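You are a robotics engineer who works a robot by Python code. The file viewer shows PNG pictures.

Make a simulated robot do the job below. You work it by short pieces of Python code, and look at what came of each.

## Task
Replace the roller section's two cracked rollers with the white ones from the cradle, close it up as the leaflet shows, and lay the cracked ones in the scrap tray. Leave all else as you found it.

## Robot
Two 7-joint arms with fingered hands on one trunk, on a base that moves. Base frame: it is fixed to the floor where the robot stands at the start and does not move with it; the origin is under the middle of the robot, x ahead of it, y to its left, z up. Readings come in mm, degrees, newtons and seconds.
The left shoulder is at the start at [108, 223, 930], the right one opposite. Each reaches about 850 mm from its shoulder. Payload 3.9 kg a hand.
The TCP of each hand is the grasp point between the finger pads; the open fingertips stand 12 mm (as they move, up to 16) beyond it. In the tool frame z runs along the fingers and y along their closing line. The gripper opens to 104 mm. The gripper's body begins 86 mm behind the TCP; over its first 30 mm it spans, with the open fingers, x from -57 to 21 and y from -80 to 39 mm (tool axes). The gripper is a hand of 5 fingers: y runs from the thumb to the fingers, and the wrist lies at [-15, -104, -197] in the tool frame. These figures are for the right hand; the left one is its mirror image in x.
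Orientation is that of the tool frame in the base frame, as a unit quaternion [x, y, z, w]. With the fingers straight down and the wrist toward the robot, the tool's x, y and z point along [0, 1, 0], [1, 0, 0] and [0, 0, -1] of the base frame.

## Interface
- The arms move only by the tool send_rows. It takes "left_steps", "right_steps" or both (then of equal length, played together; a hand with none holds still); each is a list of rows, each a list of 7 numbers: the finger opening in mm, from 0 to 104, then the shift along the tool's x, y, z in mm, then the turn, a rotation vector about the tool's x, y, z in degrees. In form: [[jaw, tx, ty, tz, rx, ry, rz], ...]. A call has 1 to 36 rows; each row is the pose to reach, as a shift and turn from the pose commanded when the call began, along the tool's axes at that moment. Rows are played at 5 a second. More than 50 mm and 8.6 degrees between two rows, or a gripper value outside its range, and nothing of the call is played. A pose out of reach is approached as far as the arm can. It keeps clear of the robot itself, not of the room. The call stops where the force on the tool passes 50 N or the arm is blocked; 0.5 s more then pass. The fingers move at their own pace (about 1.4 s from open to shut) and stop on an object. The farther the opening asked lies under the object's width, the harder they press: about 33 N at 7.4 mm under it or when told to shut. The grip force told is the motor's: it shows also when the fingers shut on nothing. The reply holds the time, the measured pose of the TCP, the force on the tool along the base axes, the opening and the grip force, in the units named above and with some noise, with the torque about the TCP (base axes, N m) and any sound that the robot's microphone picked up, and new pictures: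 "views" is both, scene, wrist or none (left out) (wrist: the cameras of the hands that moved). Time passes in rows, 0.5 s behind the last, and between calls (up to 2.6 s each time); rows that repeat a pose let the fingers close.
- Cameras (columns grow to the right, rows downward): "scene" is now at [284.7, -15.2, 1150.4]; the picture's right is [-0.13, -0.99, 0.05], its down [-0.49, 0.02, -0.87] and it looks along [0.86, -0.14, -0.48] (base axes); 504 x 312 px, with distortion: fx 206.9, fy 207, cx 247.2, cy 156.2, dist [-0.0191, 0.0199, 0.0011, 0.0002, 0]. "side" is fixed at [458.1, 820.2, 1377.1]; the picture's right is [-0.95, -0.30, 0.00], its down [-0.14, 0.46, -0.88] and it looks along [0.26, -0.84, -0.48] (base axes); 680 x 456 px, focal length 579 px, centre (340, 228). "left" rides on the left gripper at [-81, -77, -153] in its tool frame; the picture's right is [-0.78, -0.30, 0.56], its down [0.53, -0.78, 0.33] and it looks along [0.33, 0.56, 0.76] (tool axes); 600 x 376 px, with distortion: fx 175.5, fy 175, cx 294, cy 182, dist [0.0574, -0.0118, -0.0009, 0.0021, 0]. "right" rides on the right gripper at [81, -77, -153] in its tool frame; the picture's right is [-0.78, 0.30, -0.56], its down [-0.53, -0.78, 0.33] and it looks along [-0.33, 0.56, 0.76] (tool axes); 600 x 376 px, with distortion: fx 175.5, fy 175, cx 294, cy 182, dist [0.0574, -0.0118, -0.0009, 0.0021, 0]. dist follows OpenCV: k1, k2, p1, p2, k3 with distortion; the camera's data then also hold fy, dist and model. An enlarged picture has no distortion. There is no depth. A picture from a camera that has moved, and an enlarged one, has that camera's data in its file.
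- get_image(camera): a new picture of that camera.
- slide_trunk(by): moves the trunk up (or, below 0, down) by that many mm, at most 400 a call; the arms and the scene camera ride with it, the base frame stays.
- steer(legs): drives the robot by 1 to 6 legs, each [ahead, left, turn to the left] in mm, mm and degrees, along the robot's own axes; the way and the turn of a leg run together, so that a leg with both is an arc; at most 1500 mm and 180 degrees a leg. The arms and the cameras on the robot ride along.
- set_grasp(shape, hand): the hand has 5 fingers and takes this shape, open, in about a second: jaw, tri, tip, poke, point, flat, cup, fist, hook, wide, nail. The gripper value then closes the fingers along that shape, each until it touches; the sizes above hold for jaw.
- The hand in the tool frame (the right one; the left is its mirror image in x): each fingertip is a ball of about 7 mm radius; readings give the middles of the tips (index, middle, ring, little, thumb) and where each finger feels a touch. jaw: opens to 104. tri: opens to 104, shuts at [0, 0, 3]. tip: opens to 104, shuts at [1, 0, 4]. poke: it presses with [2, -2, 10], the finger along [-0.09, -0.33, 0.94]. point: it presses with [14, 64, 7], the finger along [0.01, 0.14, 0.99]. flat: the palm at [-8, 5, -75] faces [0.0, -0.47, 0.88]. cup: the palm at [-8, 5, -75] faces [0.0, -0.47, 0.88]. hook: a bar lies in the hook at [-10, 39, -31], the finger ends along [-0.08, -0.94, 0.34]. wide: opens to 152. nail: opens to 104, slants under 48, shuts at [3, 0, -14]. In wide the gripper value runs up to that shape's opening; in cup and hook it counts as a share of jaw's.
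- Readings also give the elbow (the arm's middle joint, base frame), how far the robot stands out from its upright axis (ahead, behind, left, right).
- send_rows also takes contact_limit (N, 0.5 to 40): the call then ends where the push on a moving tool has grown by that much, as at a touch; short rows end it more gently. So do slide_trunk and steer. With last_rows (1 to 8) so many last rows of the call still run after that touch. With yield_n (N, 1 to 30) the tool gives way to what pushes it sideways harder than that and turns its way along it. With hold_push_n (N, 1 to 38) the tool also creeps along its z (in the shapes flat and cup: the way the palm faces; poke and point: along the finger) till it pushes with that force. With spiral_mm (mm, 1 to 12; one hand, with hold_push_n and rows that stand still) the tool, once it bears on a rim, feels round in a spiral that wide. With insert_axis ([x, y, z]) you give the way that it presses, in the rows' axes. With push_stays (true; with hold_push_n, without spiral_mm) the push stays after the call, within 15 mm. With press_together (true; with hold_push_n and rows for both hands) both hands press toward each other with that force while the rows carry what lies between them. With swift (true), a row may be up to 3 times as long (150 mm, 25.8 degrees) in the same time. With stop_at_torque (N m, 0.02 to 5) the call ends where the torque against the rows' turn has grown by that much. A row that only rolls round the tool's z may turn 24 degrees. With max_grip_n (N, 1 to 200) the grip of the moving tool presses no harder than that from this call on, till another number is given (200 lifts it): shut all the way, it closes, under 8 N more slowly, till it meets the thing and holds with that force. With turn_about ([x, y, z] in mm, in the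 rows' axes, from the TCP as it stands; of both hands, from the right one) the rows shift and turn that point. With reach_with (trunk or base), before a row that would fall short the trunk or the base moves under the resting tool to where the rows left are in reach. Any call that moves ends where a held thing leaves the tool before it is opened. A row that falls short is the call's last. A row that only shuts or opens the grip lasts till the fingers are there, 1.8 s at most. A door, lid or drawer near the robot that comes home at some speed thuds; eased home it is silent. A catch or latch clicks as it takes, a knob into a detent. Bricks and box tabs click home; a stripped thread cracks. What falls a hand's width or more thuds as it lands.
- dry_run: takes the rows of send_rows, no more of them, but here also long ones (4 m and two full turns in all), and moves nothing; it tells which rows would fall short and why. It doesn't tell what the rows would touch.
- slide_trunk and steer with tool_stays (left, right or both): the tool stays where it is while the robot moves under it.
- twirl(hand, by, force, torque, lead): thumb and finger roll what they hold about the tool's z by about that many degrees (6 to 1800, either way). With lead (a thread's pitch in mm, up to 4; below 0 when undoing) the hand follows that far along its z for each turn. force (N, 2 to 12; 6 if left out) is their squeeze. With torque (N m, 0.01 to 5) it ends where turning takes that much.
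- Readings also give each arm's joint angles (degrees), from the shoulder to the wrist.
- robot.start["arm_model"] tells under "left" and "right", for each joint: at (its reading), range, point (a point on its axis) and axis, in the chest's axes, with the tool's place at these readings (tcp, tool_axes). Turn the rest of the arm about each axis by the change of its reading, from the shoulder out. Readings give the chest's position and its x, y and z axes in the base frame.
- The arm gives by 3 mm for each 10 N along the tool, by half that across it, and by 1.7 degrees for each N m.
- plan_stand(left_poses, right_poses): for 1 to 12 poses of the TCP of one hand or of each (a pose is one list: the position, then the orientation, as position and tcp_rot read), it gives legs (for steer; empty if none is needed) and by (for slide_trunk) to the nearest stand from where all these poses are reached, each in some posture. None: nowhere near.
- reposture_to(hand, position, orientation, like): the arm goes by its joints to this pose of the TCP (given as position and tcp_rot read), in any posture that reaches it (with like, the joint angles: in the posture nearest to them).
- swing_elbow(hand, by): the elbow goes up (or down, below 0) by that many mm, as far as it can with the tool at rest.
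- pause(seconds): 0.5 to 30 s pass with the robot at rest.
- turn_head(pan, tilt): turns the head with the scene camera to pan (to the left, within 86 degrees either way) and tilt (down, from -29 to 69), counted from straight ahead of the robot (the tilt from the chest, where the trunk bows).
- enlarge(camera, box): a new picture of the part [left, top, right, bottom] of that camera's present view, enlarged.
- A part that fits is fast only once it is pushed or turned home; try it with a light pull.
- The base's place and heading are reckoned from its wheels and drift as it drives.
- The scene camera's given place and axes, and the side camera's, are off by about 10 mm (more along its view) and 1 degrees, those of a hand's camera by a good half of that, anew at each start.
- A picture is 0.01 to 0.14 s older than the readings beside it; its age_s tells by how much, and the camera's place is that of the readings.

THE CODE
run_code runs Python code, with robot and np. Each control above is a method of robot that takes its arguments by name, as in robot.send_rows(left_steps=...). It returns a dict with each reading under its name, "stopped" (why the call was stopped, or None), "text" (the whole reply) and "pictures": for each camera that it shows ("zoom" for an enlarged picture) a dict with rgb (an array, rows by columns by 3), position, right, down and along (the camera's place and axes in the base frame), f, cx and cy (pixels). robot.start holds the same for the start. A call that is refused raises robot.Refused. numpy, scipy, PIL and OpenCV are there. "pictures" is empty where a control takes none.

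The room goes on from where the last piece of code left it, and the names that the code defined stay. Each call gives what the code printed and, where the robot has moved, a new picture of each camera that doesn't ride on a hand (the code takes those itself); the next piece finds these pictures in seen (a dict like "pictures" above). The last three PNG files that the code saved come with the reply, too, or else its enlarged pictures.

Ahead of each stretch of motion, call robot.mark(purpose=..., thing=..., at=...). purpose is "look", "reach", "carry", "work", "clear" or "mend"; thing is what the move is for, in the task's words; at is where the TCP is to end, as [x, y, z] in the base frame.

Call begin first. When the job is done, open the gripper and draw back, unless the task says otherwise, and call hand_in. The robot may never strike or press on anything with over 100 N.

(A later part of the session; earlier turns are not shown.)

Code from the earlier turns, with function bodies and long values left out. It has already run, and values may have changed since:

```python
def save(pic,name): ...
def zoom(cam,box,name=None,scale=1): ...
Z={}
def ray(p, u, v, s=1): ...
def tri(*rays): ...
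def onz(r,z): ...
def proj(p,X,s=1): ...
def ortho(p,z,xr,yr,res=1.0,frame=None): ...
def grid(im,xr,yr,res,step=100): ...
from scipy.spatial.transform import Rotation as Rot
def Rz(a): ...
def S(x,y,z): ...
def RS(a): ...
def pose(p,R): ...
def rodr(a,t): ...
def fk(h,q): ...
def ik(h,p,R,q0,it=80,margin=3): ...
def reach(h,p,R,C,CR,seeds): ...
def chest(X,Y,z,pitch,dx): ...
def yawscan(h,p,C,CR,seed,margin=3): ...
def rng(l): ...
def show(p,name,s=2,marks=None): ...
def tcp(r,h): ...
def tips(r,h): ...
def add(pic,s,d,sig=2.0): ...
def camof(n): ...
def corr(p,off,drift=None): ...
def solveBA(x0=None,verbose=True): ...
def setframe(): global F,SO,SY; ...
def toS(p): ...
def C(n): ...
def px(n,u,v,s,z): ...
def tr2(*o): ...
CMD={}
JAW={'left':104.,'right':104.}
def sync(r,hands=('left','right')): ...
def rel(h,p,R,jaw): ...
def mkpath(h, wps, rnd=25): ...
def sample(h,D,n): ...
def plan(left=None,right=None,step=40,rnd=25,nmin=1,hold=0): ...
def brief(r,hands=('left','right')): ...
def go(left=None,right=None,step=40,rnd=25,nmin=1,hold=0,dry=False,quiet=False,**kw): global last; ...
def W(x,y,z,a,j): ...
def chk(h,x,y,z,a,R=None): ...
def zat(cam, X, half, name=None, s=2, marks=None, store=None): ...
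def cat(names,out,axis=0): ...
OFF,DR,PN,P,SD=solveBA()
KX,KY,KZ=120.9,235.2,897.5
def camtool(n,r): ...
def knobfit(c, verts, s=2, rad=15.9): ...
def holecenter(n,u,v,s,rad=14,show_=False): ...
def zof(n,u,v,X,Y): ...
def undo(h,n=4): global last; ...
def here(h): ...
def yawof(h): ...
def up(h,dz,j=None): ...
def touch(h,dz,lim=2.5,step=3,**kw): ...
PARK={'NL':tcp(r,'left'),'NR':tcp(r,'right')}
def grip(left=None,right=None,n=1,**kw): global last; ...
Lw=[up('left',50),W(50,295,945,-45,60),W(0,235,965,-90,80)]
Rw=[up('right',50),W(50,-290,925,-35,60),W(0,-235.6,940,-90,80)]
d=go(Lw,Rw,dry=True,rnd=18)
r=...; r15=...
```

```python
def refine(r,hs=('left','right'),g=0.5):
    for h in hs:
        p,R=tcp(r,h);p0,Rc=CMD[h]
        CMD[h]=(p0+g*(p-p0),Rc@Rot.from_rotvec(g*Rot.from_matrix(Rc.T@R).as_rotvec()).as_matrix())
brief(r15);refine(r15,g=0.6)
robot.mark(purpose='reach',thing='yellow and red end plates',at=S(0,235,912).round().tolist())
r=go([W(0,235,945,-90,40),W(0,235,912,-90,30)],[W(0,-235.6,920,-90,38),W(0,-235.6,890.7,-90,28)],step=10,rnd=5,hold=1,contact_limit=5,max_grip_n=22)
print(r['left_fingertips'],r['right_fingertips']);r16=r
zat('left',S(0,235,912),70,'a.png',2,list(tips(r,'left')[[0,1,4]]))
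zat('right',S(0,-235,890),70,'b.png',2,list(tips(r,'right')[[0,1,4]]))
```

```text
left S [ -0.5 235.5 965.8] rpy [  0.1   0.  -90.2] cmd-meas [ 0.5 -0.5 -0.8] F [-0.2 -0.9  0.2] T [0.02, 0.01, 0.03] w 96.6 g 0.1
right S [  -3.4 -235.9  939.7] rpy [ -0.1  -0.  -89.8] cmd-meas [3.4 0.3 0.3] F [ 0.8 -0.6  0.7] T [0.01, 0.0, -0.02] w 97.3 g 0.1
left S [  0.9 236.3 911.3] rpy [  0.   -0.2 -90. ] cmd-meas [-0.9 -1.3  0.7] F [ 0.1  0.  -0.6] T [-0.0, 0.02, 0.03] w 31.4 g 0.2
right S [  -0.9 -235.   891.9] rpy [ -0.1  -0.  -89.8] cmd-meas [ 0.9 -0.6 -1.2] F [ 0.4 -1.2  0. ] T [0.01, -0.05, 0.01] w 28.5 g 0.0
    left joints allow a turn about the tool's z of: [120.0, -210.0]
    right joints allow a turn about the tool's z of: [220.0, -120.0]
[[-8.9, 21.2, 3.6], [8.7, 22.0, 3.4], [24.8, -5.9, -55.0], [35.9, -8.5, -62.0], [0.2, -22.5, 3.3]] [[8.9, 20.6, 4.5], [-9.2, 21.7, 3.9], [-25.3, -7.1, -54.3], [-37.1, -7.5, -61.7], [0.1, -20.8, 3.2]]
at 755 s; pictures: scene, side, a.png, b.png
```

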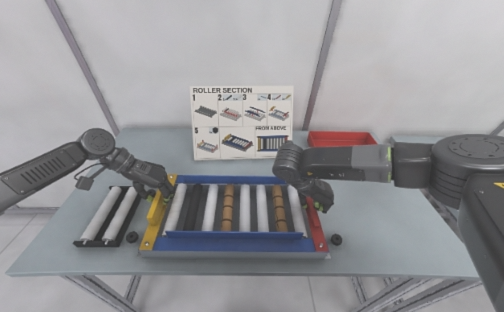

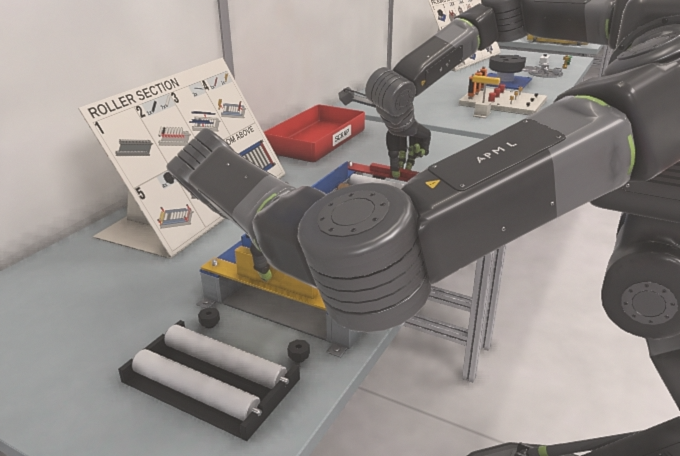

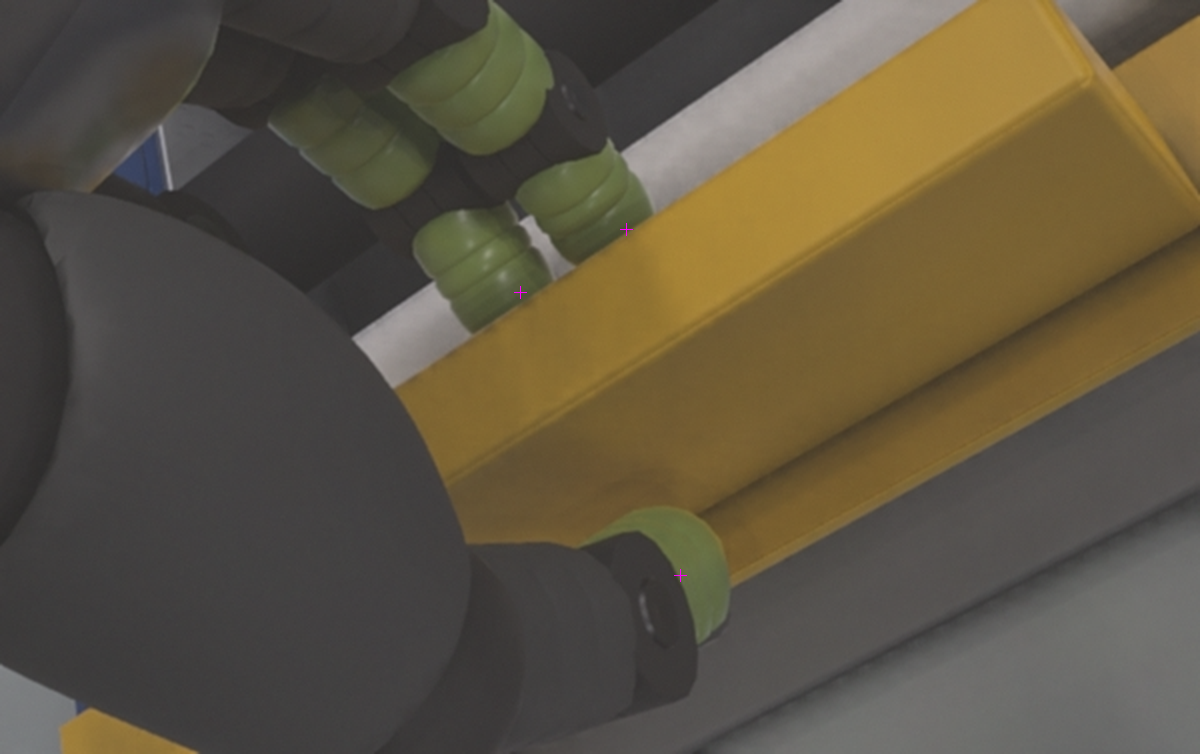

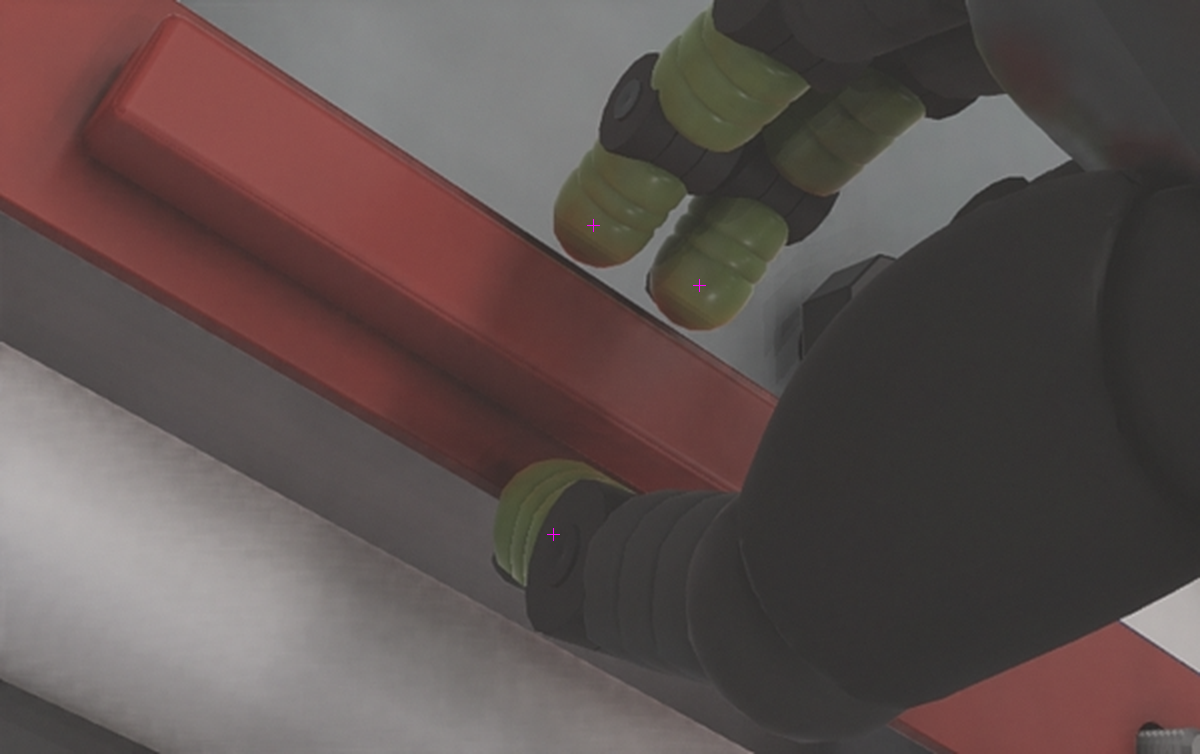

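```python
robot.mark(purpose='reach',thing='yellow and red end plates',at=S(0,235,912).round().tolist())
r=grip(0,0,n=2,max_grip_n=20);r17=r
print(r['left_fingertips'],r['right_fingertips'])
REF={'yel':(CMD['left'],tcp(r,'left')),'red':(CMD['right'],tcp(r,'right'))}
zat('left',S(-KX,KY,880),55,'t1.png',1.5,[S(-KX,KY,887.3)],'l17')
zat('right',S(KX,-KY,880),55,'t2.png',1.5,[S(KX,-KY,887.3)],'r17')
cat(['t1.png','t2.png'],'a.png')
zat('side',S(KX,KY,880),57,None,1.5,None,'d17')
zat('scene',S(-KX,-KY,880),42,None,1.5,None,'s17NR');zat('scene',S(KX,KY,880),42,None,1.5,None,'s17FL')
robot.mark(purpose='carry',thing='yellow and red end plates',at=S(0,235,935).round().tolist())
r=go([up('left',22)],[up('right',22)],step=5,contact_limit=10);r18=r
zat('left',S(-KX,KY,890),55,'t1.png',1.5,[S(-KX,KY,887.3)],'l18')
zat('right',S(KX,-KY,890),55,'t2.png',1.5,[S(KX,-KY,887.3)],'r18')
cat(['t1.png','t2.png'],'b.png')
```

```text
left S [  0.7 236.4 911.1] rpy [  0.   -0.2 -90. ] cmd-meas [-0.7 -1.4  0.9] F [ 0.  -1.1 -0.3] T [0.02, -0.02, 0.01] w 13.3 g 20.6
right S [  -0.9 -235.2  891.6] rpy [ -0.1  -0.1 -89.7] cmd-meas [ 0.9 -0.4 -0.9] F [ 0.8  0.4 -0.7] T [-0.01, -0.02, 0.04] w 10.2 g 20.2
    left_mean force: [-0.05, -0.36, 0.18]
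    left_touch: [[-8.8, 8.6, 3.7], [9.2, 7.5, 2.5], -, -, [0.2, -8.0, 1.9]]
    right_mean force: [0.1, 0.01, 0.22]
    right_touch: [[8.2, 8.7, 5.2], [-8.2, 8.1, 4.5], -, -, [-0.1, -8.2, 3.1]]
    left joints allow a turn about the tool's z of: [120.0, -210.0]
    right joints allow a turn about the tool's z of: [220.0, -120.0]
[[-8.4, 12.8, 3.7], [9.8, 13.2, 3.4], [25.5, -7.4, -59.7], [36.7, -7.5, -65.9], [-0.5, -13.1, 1.0]] [[8.1, 11.4, 3.9], [-9.7, 12.3, 3.7], [-24.9, -7.0, -62.6], [-35.8, -7.7, -68.4], [0.5, -13.2, 3.4]]
left S [ -0.1 235.  934.5] rpy [  0.   -0.2 -89.8] cmd-meas [ 0.1 -0.  -0.5] F [ 0.1  0.3 -2.1] T [-0.01, -0.0, -0.05] w 12.2 g 20.6
right S [   0.3 -234.1  911.4] rpy [ -0.1  -0.  -89.8] cmd-meas [-0.3 -1.5  1.3] F [ 0.8  0.6 -1.8] T [-0.02, -0.01, 0.0] w 10.2 g 20.1
    left_touch: [[-8.0, 8.4, 3.5], [8.3, 7.6, 3.2], -, -, [-0.2, -8.5, 1.5]]
    right_touch: [[7.9, 7.5, 3.5], [-8.2, 8.0, 2.6], -, -, [-1.0, -8.7, 2.9]]
    left joints allow a turn about the tool's z of: [120.0, -210.0]
    right joints allow a turn about the tool's z of: [220.0, -120.0]
at 759 s; pictures: scene, side, a.png, b.png
```

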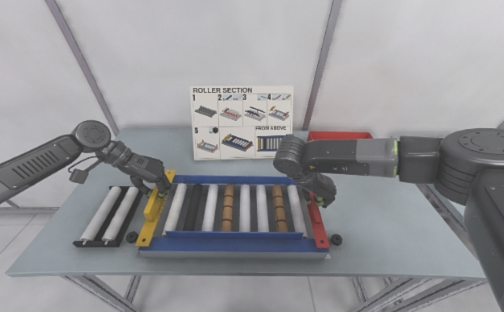

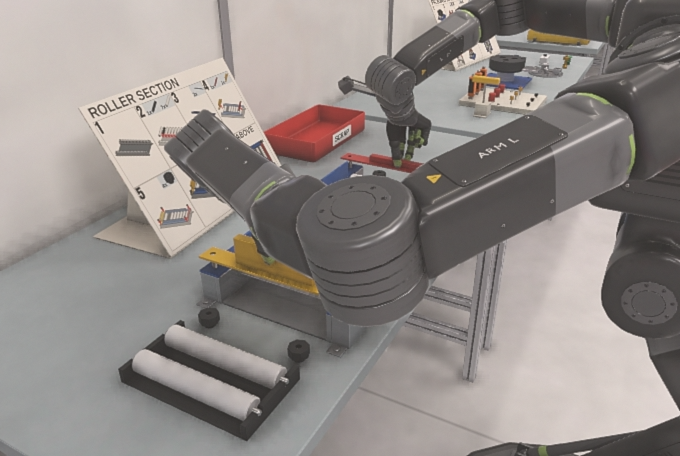

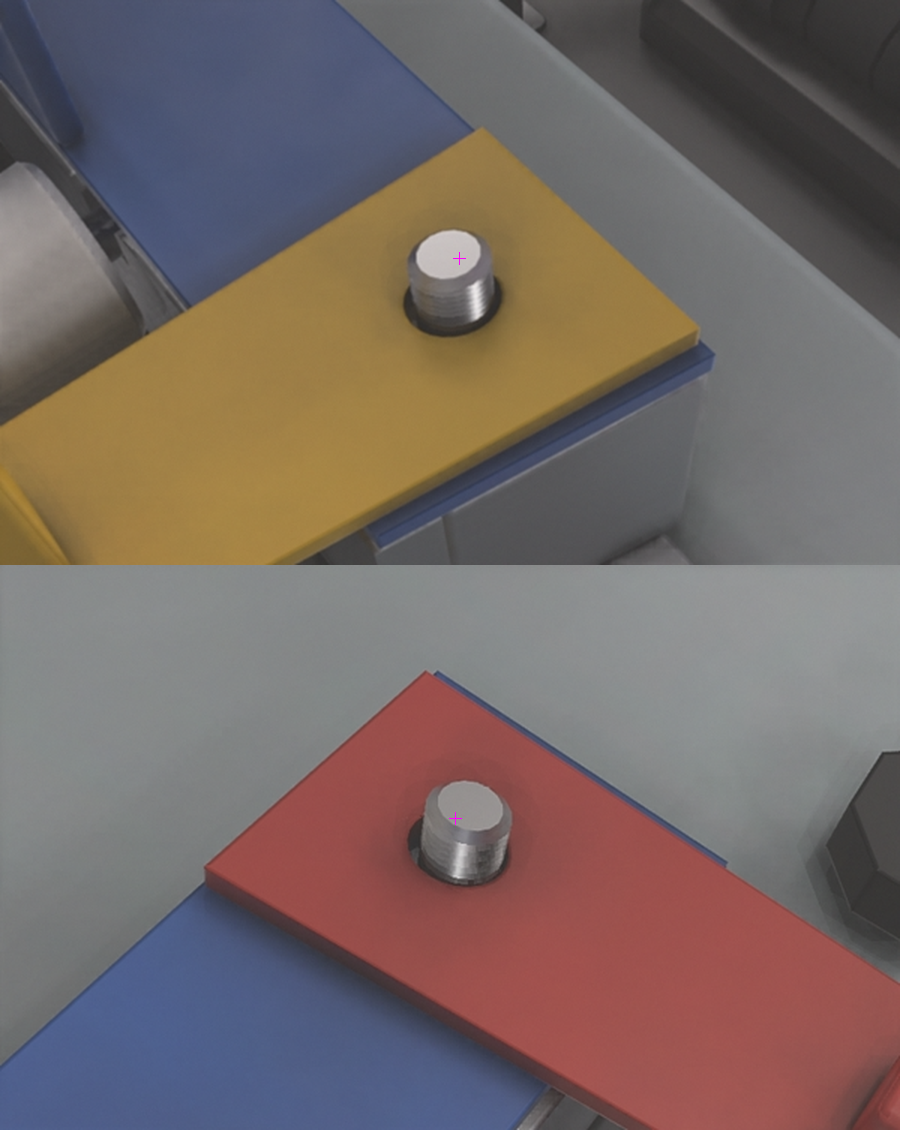

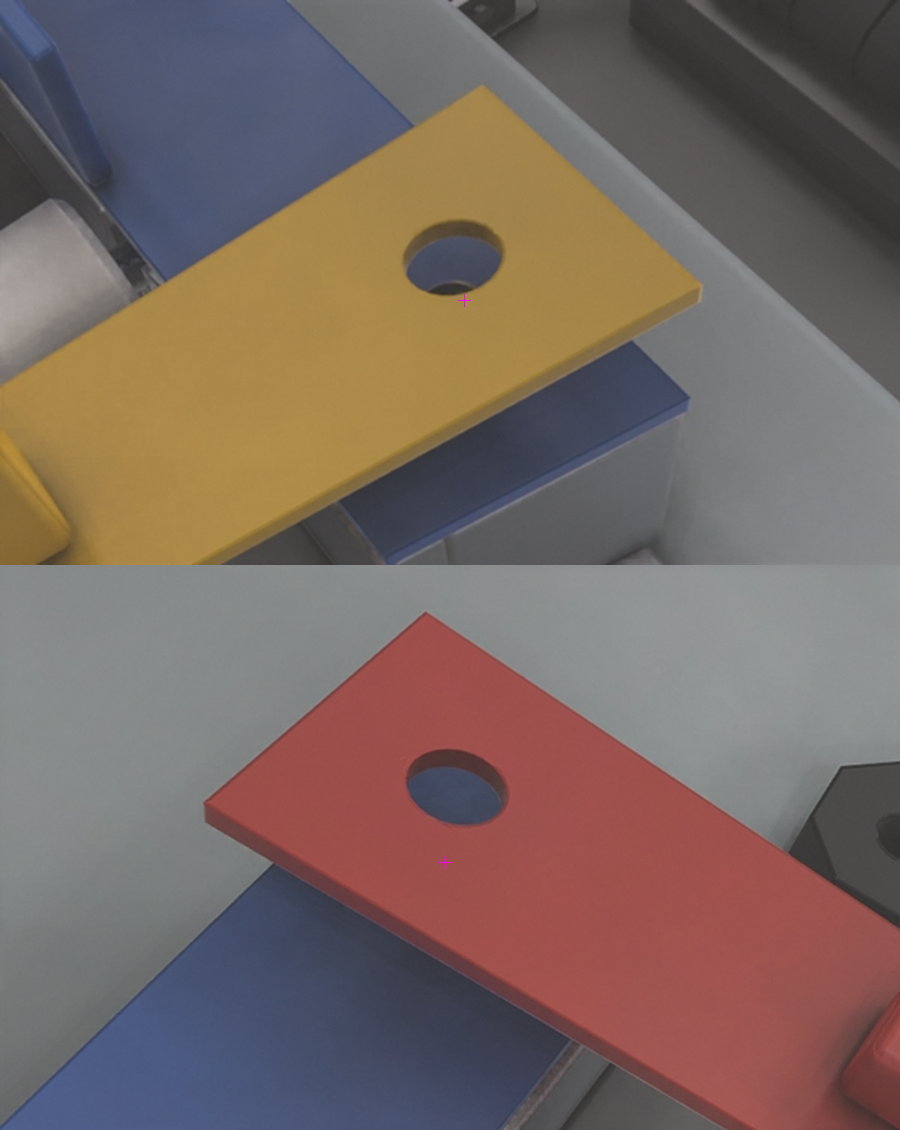

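```python
robot.mark(purpose='carry',thing='yellow and red end plates',at=S(175,425,858).round().tolist())
Lw=[W(15,290,945,-90,0),W(160,415,935,-10,0),W(175,425,900,0,0),W(175,425,867,0,0)]
Rw=[W(0,-290,918,-90,0),W(0,-500,905,-90,0),W(0,-520,875,-90,0),W(0,-520,847,-90,0)]
d=go(Lw,Rw,dry=True,rnd=20,step=32)
if 'every row' in d['text']:
    r=go(Lw,Rw,rnd=20,step=32)
    r=touch('left',15,lim=3.5);r=touch('right',15,lim=3.5)
    PARK['yel']=tcp(r,'left');PARK['red']=tcp(r,'right');r19=r
    zat('side',S(175,425,835),110,'b.png',1.5,None,'d19')
```

```text
21 rows: every row is in reach
left fingertips at the last pose, as now bent (base frame): [[984.0, 300.0, 862.0], [987.0, 316.0, 863.0], [974.0, 336.0, 932.0], [975.0, 347.0, 937.0], [961.0, 313.0, 865.0]]
right fingertips at the last pose, as now bent (base frame): [[623.0, -596.0, 843.0], [607.0, -592.0, 843.0], [594.0, -573.0, 912.0], [583.0, -570.0, 918.0], [621.0, -570.0, 844.0]]
left S [175.  423.9 865.7] rpy [-0.1  0.2  0.1] cmd-meas [0.  1.1 1.3] F [-0.  -0.5 -2.5] T [0.03, 0.01, -0.01] w 12.3 g 20.1
right S [  -0.2 -519.4  846.4] rpy [ -0.1  -0.  -90.1] cmd-meas [ 0.2 -0.6  0.6] F [-0.4 -0.1 -1.6] T [0.02, 0.01, 0.03] w 10.1 g 19.5
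    left_touch: [[-8.8, 8.1, 4.1], [9.1, 8.1, 3.3], -, -, [0.0, -7.6, 1.6]]
    right_touch: [[8.9, 7.5, 4.5], [-9.1, 8.5, 2.8], -, -, [0.3, -7.7, 2.8]]
    left joints allow a turn about the tool's z of: [20.0, -80.0]
    right joints allow a turn about the tool's z of: [80.0, -80.0]
STOPPED: stopped in row 6 (left hand): the force on the tool changed by as much as was asked; the commanded pose now lies on the row's line, as far along as the tool got
left S [176.6 425.5 856.9] rpy [-0.1  0.4  0.1] cmd-meas [0. 0. 0.] F [-0.2  0.5 -1.2] T [-0.0, 0.01, 0.01] w 12.4 g 20.3
    left_touch: [[-8.5, 7.9, 4.1], [9.2, 7.6, 3.4], -, -, [0.0, -7.8, 2.3]]
    right_touch: [[8.3, 7.7, 4.3], [-9.2, 7.7, 2.7], -, -, [0.1, -7.4, 3.5]]
    left joints allow a turn about the tool's z of: [20.0, -80.0]
    stopped in row 6 (left hand): the force on the tool changed by as much as was asked; the commanded pose now lies on the row's line, as far along as the tool got
STOPPED: stopped in row 7 (right hand): the force on the tool changed by as much as was asked; the commanded pose now lies on the row's line, as far along as the tool got
right S [  -0.5 -520.1  835.4] rpy [  0.    0.  -90.1] cmd-meas [0. 0. 0.] F [ 0.3 -0.1 -1.1] T [-0.02, -0.02, -0.01] w 10.1 g 20.1
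    left_touch: [[-7.6, 8.0, 4.1], [10.4, 7.7, 3.4], -, -, [-0.1, -7.5, 1.2]]
    right_touch: [[7.8, 8.1, 3.7], [-8.1, 8.4, 2.0], -, -, [0.0, -8.2, 3.1]]
    right joints allow a turn about the tool's z of: [70.0, -80.0]
    stopped in row 7 (right hand): the force on the tool changed by as much as was asked; the commanded pose now lies on the row's line, as far along as the tool got
at 768 s; pictures: scene, side, b.png
```

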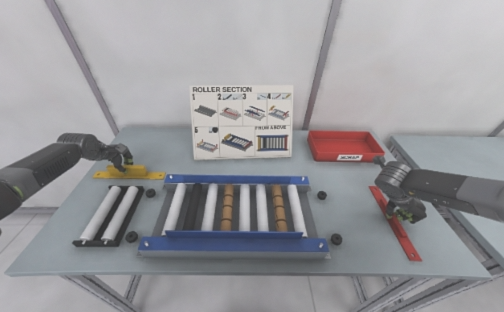

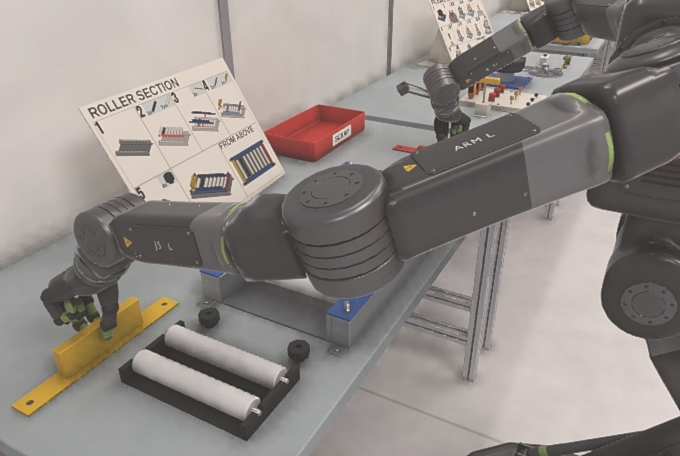

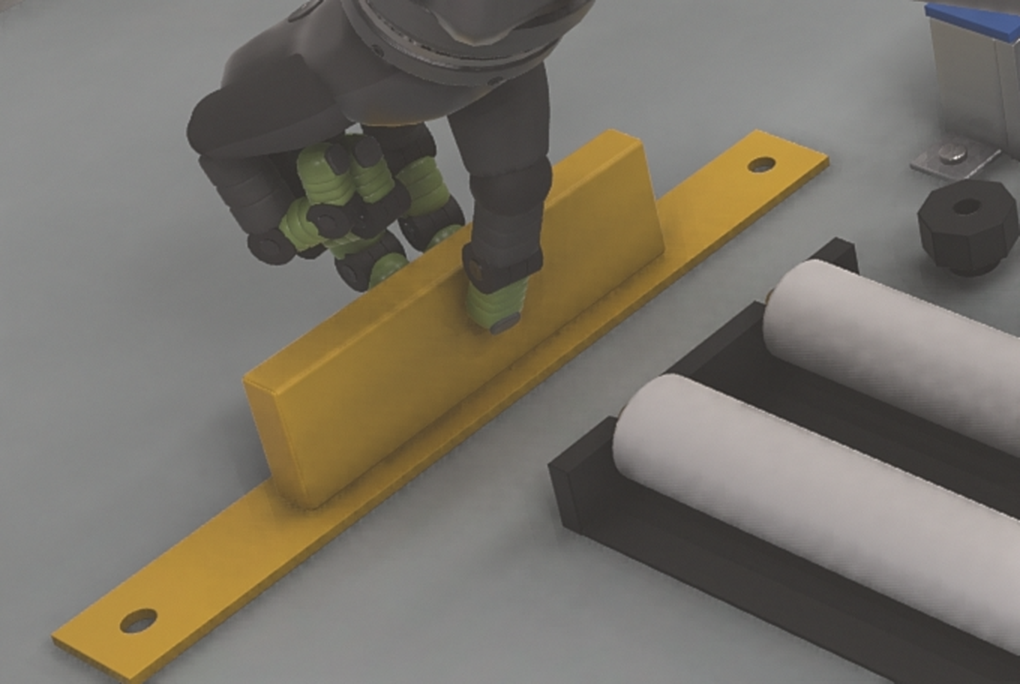

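```python
ST={'NL':(-KX,KY),'FL':(KX,KY),'NR':(-KX,-KY),'FR':(KX,-KY)}
for k,(x,y) in ST.items():
    zat('scene',S(x*0.9,y*0.9,885),42,'t'+k+'.png',1.5,[S(x,y,887.3),S(np.sign(x)*100,np.sign(y)*184.5,910.7),S(np.sign(x)*104,np.sign(y)*184.5,910.7)],'s19'+k)
cat(['tFL.png','tFR.png'],'t1.png',1);cat(['tNL.png','tNR.png'],'t2.png',1);cat(['t1.png','t2.png'],'a.png')
print('rib near L',[px('l1b',u,v,2,910.7) for u,v in[(871,318),(886,337)]])
print('rib near R',[px('r1a',u,v,2,910.7) for u,v in[(76,296),(62,315)]])
print('rib far L',[px('l10',u,v,2,910.7) for u,v in[(1054,18),(1080,43)]])
print('rib far R',[px('r10',u,v,2,910.7) for u,v in[(183,33),(158,55)]])
print('blue inner edge near L',px('l1b',781,353,2,874.2),'outer',px('l1b',866,577,2,874.2),'R',px('r1a',221,360,2,874.2),px('r1a',115,540,2,874.2),px('r1a',378,420,2,874.2),px('r1a',286,598,2,874.2))
```

```text
rib near L [array([-99.2, 185. , 910.7]), array([-102.5,  183.9,  910.7])]
rib near R [array([ -99.4, -185.1,  910.7]), array([-103.2, -185. ,  910.7])]
rib far L [array([104.1, 184.9, 910.7]), array([100.9, 185.4, 910.7])]
rib far R [array([ 103.3, -184.8,  910.7]), array([ 100.1, -185.1,  910.7])]
blue inner edge near L [-98.6 218.  874.2] outer [-135.5  218.7  874.2] R [ -98.8 -217.9  874.2] [-135.3 -218.4  874.2] [ -98.3 -254.9  874.2] [-135.2 -255.3  874.2]
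at 768 s; pictures: a.png
```

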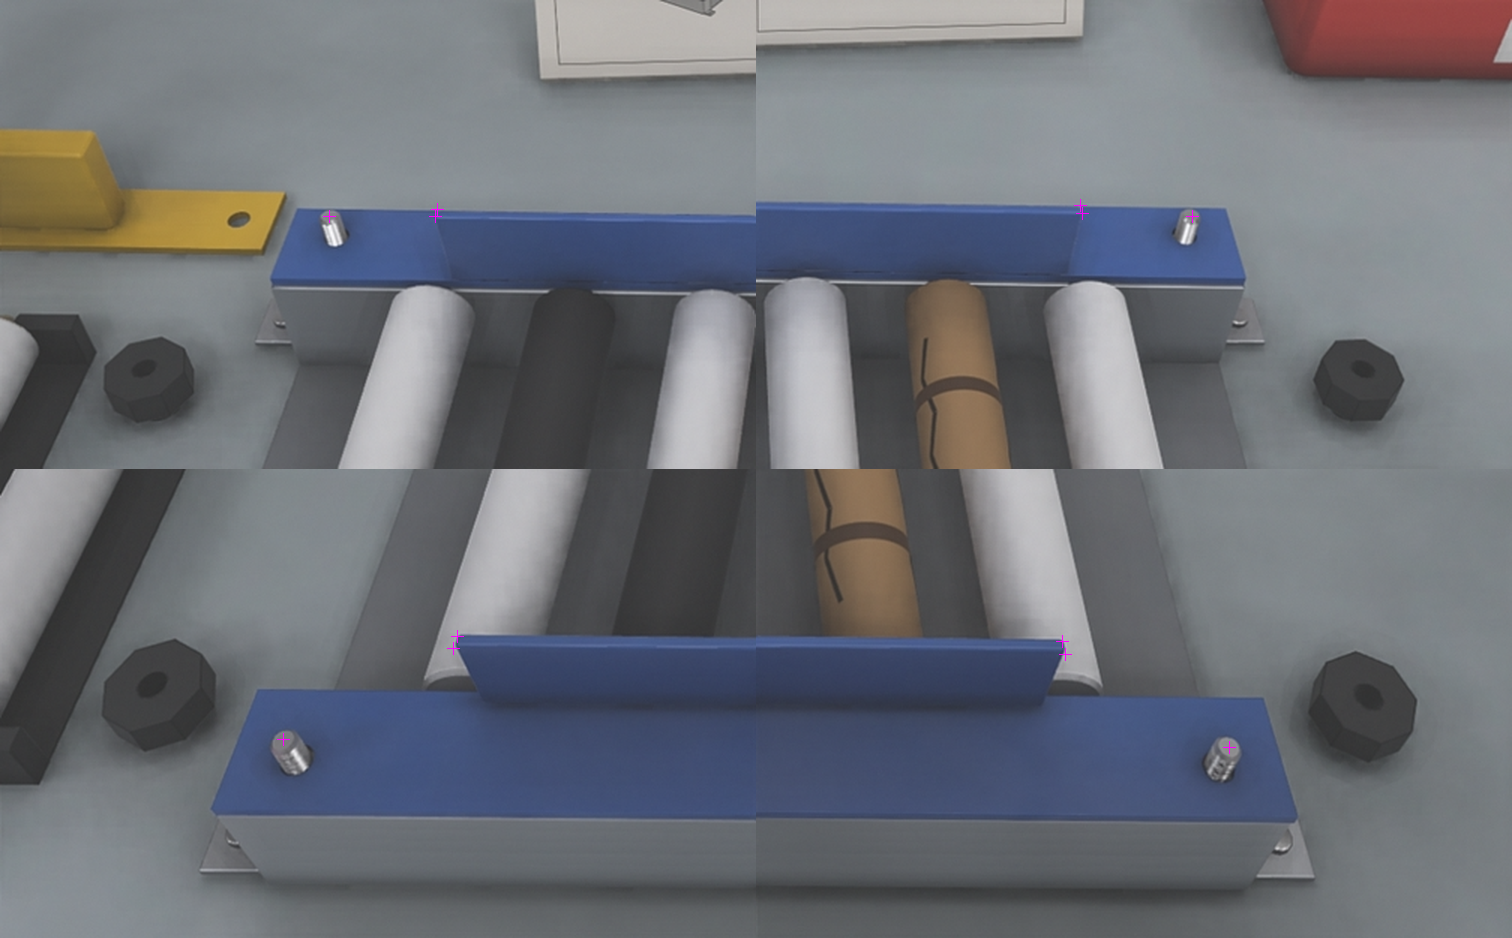

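```python
def toolpt(n,u,v,s,pose_,xt):
    o,d=ray(corr(Z[n],OFF['side'],DR),u,v,s);p,R=pose_;o=R.T@(o-p);d=R.T@d
    return o+d*(xt-o[0])/d[0]
print('thumb IP',toolpt('d19',475,268,1.5,PARK['yel'],10),'nail',toolpt('d19',505,324,1.5,PARK['yel'],0),'MCP',toolpt('d19',510,192,1.5,PARK['yel'],0),'mid DIP',toolpt('d19',348,272,1.5,PARK['yel'],17),'little PIP',toolpt('d19',270,245,1.5,PARK['yel'],50))
print('leaflet top-left',tr2(('d0',80,107,1),('s0',200,62,1),('s1',179,34,1)))
zat('scene',S(0,-520,850),42,'a.png',2,list(tips(r19,'right')),'s19h')
zat('side',S(175,425,870),57,'b.png',1.5,list(tips(r19,'left')),'d19h')
```

```text
thumb IP [ 10.  -24.6 -24.1] nail [  0.  -17.2   7.1] MCP [  0.  -35.1 -48.9] mid DIP [17.  27.  -8.4] little PIP [ 50.    5.8 -49.1]
leaflet top-left (array([ 415.8,  197.7, 1085.1]), array([2.3, 3.1, 1.7]))
at 768 s; pictures: a.png, b.png
```

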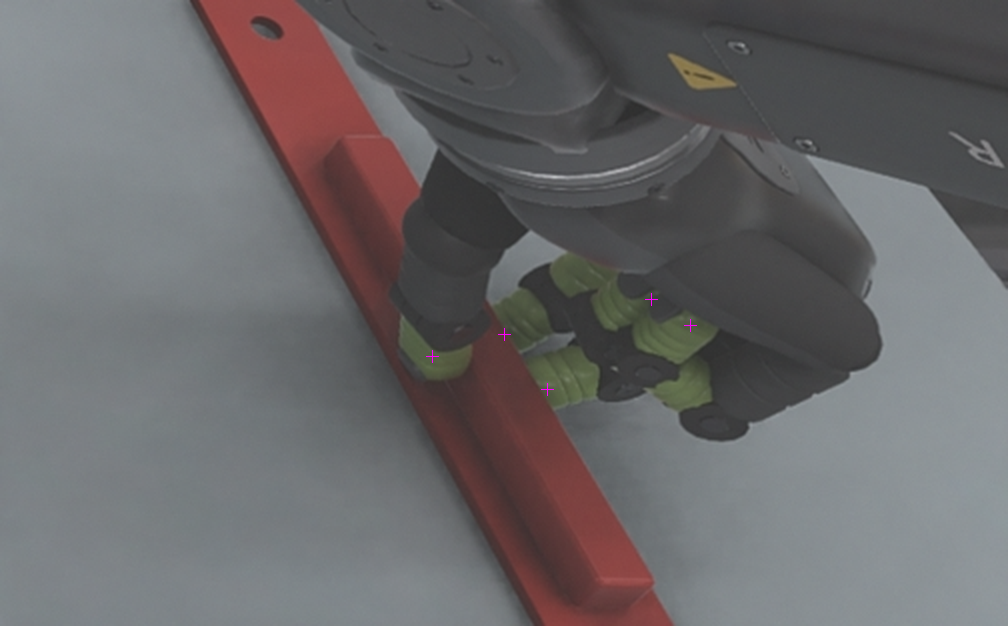

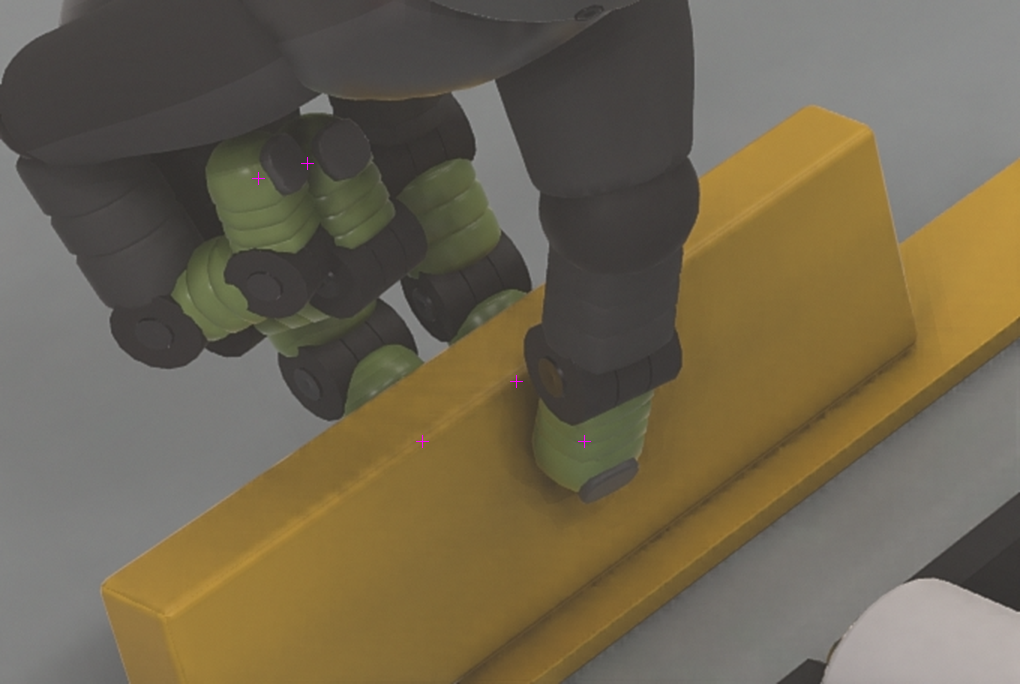

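```python
robot.mark(purpose='clear',thing='yellow and red end plates',at=S(175,425,900).round().tolist())
r=grip(30,28)
GY,GZ=140,901
robot.mark(purpose='reach',thing='far blue guide',at=S(101.7,GY,GZ).round().tolist())
Lw=[up('left',50),W(150,330,945,0,30),W(101.7,GY,950,0,26),W(101.7,GY,928,0,24)]
Rw=[up('right',55),W(40,-380,940,-55,30),W(101.7,-GY,950,0,26),W(101.7,-GY,928,0,24)]
d=go(Lw,Rw,dry=True,rnd=18)
if 'every row' in d['text']:
    r=go(Lw,Rw,rnd=18,hold=1);refine(r)
    r=go([W(101.7,GY,GZ,0,20)],[W(101.7,-GY,GZ,0,20)],step=10,hold=1,contact_limit=5);refine(r,g=.35);r20=r
    zat('left',S(101.7,GY,900),70,'t1.png',1.5,list(tips(r,'left')[[0,1,4]])+[S(99.7,y,910.7) for y in(100,120,140)])
    zat('right',S(101.7,-GY,900),70,'t2.png',1.5,list(tips(r,'right')[[0,1,4]])+[S(99.7,-y,910.7) for y in(100,120,140)])
    cat(['t1.png','t2.png'],'a.png')
```

```text
left S [177.  425.4 857.8] rpy [-0.   0.3  0.1] cmd-meas [-0.4  0.1 -0.9] F [ 0.6 -0.2 -0.7] T [0.03, -0.0, -0.02] w 30.6 g 0.1
right S [  -0.8 -519.7  835.2] rpy [  0.    0.  -90.1] cmd-meas [ 0.3 -0.5  0.2] F [0.8 0.5 0. ] T [0.02, 0.05, 0.0] w 28.5 g 0.0
    left_mean force: [0.0, 0.12, -0.28]
    right_mean force: [-0.02, -0.02, 0.03]
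    left joints allow a turn about the tool's z of: [20.0, -80.0]
    right joints allow a turn about the tool's z of: [70.0, -80.0]
17 rows: every row is in reach
left fingertips at the last pose, as now bent (base frame): [[866.0, 31.0, 924.0], [869.0, 49.0, 924.0], [844.0, 70.0, 983.0], [845.0, 81.0, 989.0], [823.0, 49.0, 925.0]]
right fingertips at the last pose, as now bent (base frame): [[815.0, -226.0, 925.0], [811.0, -243.0, 925.0], [781.0, -253.0, 985.0], [778.0, -264.0, 991.0], [771.0, -226.0, 926.0]]
left S [102.5 140.6 928.3] rpy [ 0.  -0.2  0.2] cmd-meas [-0.8 -0.6 -0.3] F [-0.8  0.6 -0.4] T [0.01, -0.03, 0.0] w 23.6 g 0.0
right S [ 101.7 -139.2  929. ] rpy [-0.2  0.3 -0.1] cmd-meas [-0.  -0.8 -1. ] F [0.3 0.7 0.8] T [0.01, -0.02, 0.01] w 23.4 g 0.0
    left joints allow a turn about the tool's z of: [120.0, -120.0]
    right joints allow a turn about the tool's z of: [120.0, -30.0]
left S [100.5 139.8 899.8] rpy [ 0.  -0.2  0.2] cmd-meas [1.2 0.2 1.2] F [-0.8  0.1  0.1] T [0.0, -0.07, -0.02] w 20.5 g 0.1
right S [ 103.2 -141.9  902.5] rpy [-0.1 -0.1 -0. ] cmd-meas [-1.5  1.9 -1.5] F [-0.   0.1  0. ] T [0.01, -0.01, -0.01] w 19.6 g 0.0
    left joints allow a turn about the tool's z of: [120.0, -120.0]
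    right joints allow a turn about the tool's z of: [110.0, -30.0]
at 776 s; pictures: scene, side, a.png
```

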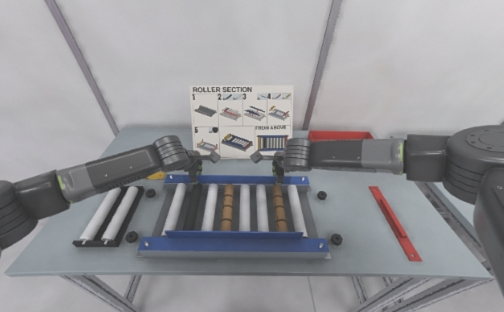

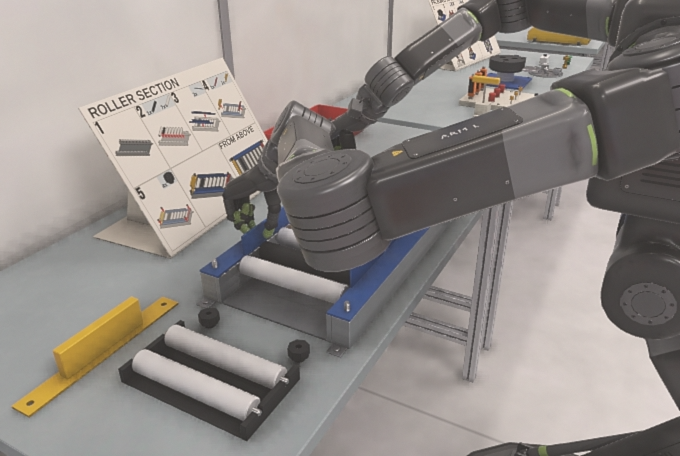

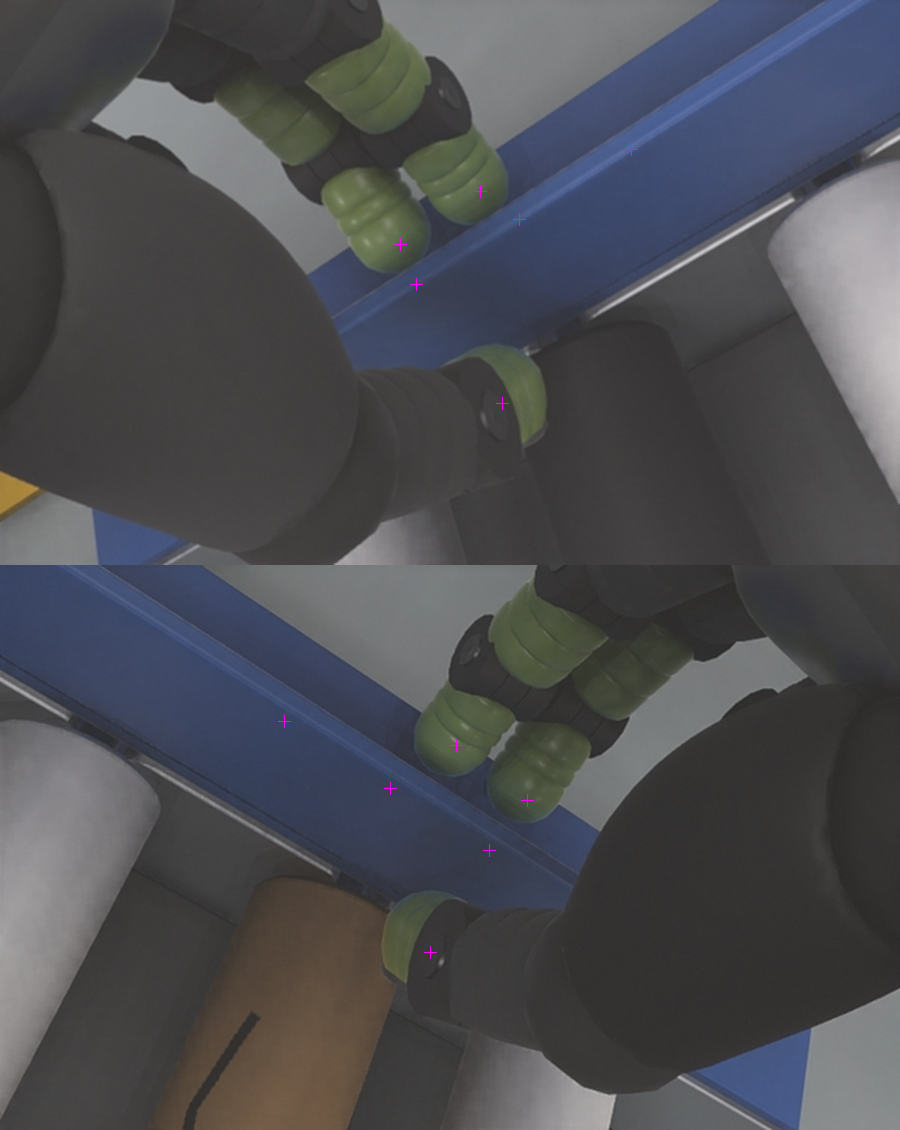

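```python
robot.mark(purpose='reach',thing='far blue guide',at=S(101.7,GY,GZ).round().tolist())
r=grip(0,0,n=2,max_grip_n=18);refine(r,g=.3);r21=r
print(r['left_fingertips'],r['right_fingertips'])
REF['far']=dict(CMD)
def ends(tag,sx,name,z=885,half=42):
    for k,sy in(('L',1),('R',-1)):
        zat('scene',S(sx*KX,sy*KY,z),half,'t'+k+'.png',1.5,[S(sx*KX,sy*KY,887.3)],'s'+tag+k)
    cat(['tL.png','tR.png'],name,1)
ends('21',1,'a.png')
zat('side',S(KX,KY,880),57,None,1.5,None,'d21')
robot.mark(purpose='carry',thing='far blue guide',at=S(101.7,GY,GZ+26).round().tolist())
r=go([up('left',26)],[up('right',26)],step=5,contact_limit=10);r22=r;refine(r,g=.3)
ends('22',1,'b.png')
zat('side',S(KX,KY,890),57,'c.png',1.5,None,'d22')
```

```text
left S [100.4 139.5 899.9] rpy [-0.1 -0.2  0.3] cmd-meas [0.8 0.4 0.7] F [ 0.6  0.  -0.7] T [-0.05, -0.09, 0.05] w 0.0 g 18.2
right S [ 103.  -142.2  902.2] rpy [-0.1 -0.1 -0. ] cmd-meas [-0.8  1.6 -0.7] F [-0.1  0.4  0.4] T [0.02, 0.01, 0.0] w 0.0 g 18.2
    left_mean force: [0.52, -0.07, 0.06]
    left_touch: [[-9.6, 1.2, 4.6], [9.7, 0.3, 2.8], -, -, [-0.9, -3.2, 3.4]]
    right_mean force: [-0.48, 0.01, 0.24]
    right_touch: [[9.2, 0.9, 4.1], [-6.4, 0.7, 3.6], -, -, [-0.2, -2.9, 2.8]]
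    left joints allow a turn about the tool's z of: [120.0, -120.0]
    right joints allow a turn about the tool's z of: [110.0, -30.0]
[[-8.5, 4.4, 4.5], [9.2, 5.2, 3.8], [25.3, -7.1, -63.1], [35.1, -8.0, -68.1], [0.0, -7.8, 2.6]] [[8.9, 6.1, 4.2], [-7.3, 6.1, 3.7], [-24.7, -6.0, -64.0], [-36.7, -6.1, -69.3], [0.3, -8.0, 3.1]]
left S [101.9 138.9 928.4] rpy [ 0.  -0.2 -0. ] cmd-meas [-0.9  0.9 -2. ] F [-0.2  1.  -0.9] T [0.01, -0.03, 0.04] w 0.0 g 18.1
right S [ 102.4 -139.4  928.4] rpy [-0.1 -0.1 -0. ] cmd-meas [ 0.1 -1.7 -0.7] F [ 0.2 -0.1 -3. ] T [0.01, 0.01, 0.02] w 0.4 g 18.2
    left_touch: [[-9.1, 0.9, 4.0], [8.3, 0.6, 3.0], -, -, [-0.2, -3.4, 2.2]]
    right_touch: [[8.1, 1.1, 2.9], [-10.6, 0.8, 3.4], -, -, [-0.9, -3.2, 3.6]]
    left joints allow a turn about the tool's z of: [120.0, -120.0]
    right joints allow a turn about the tool's z of: [120.0, -30.0]
at 780 s; pictures: scene, side, a.png, b.png, c.png
```

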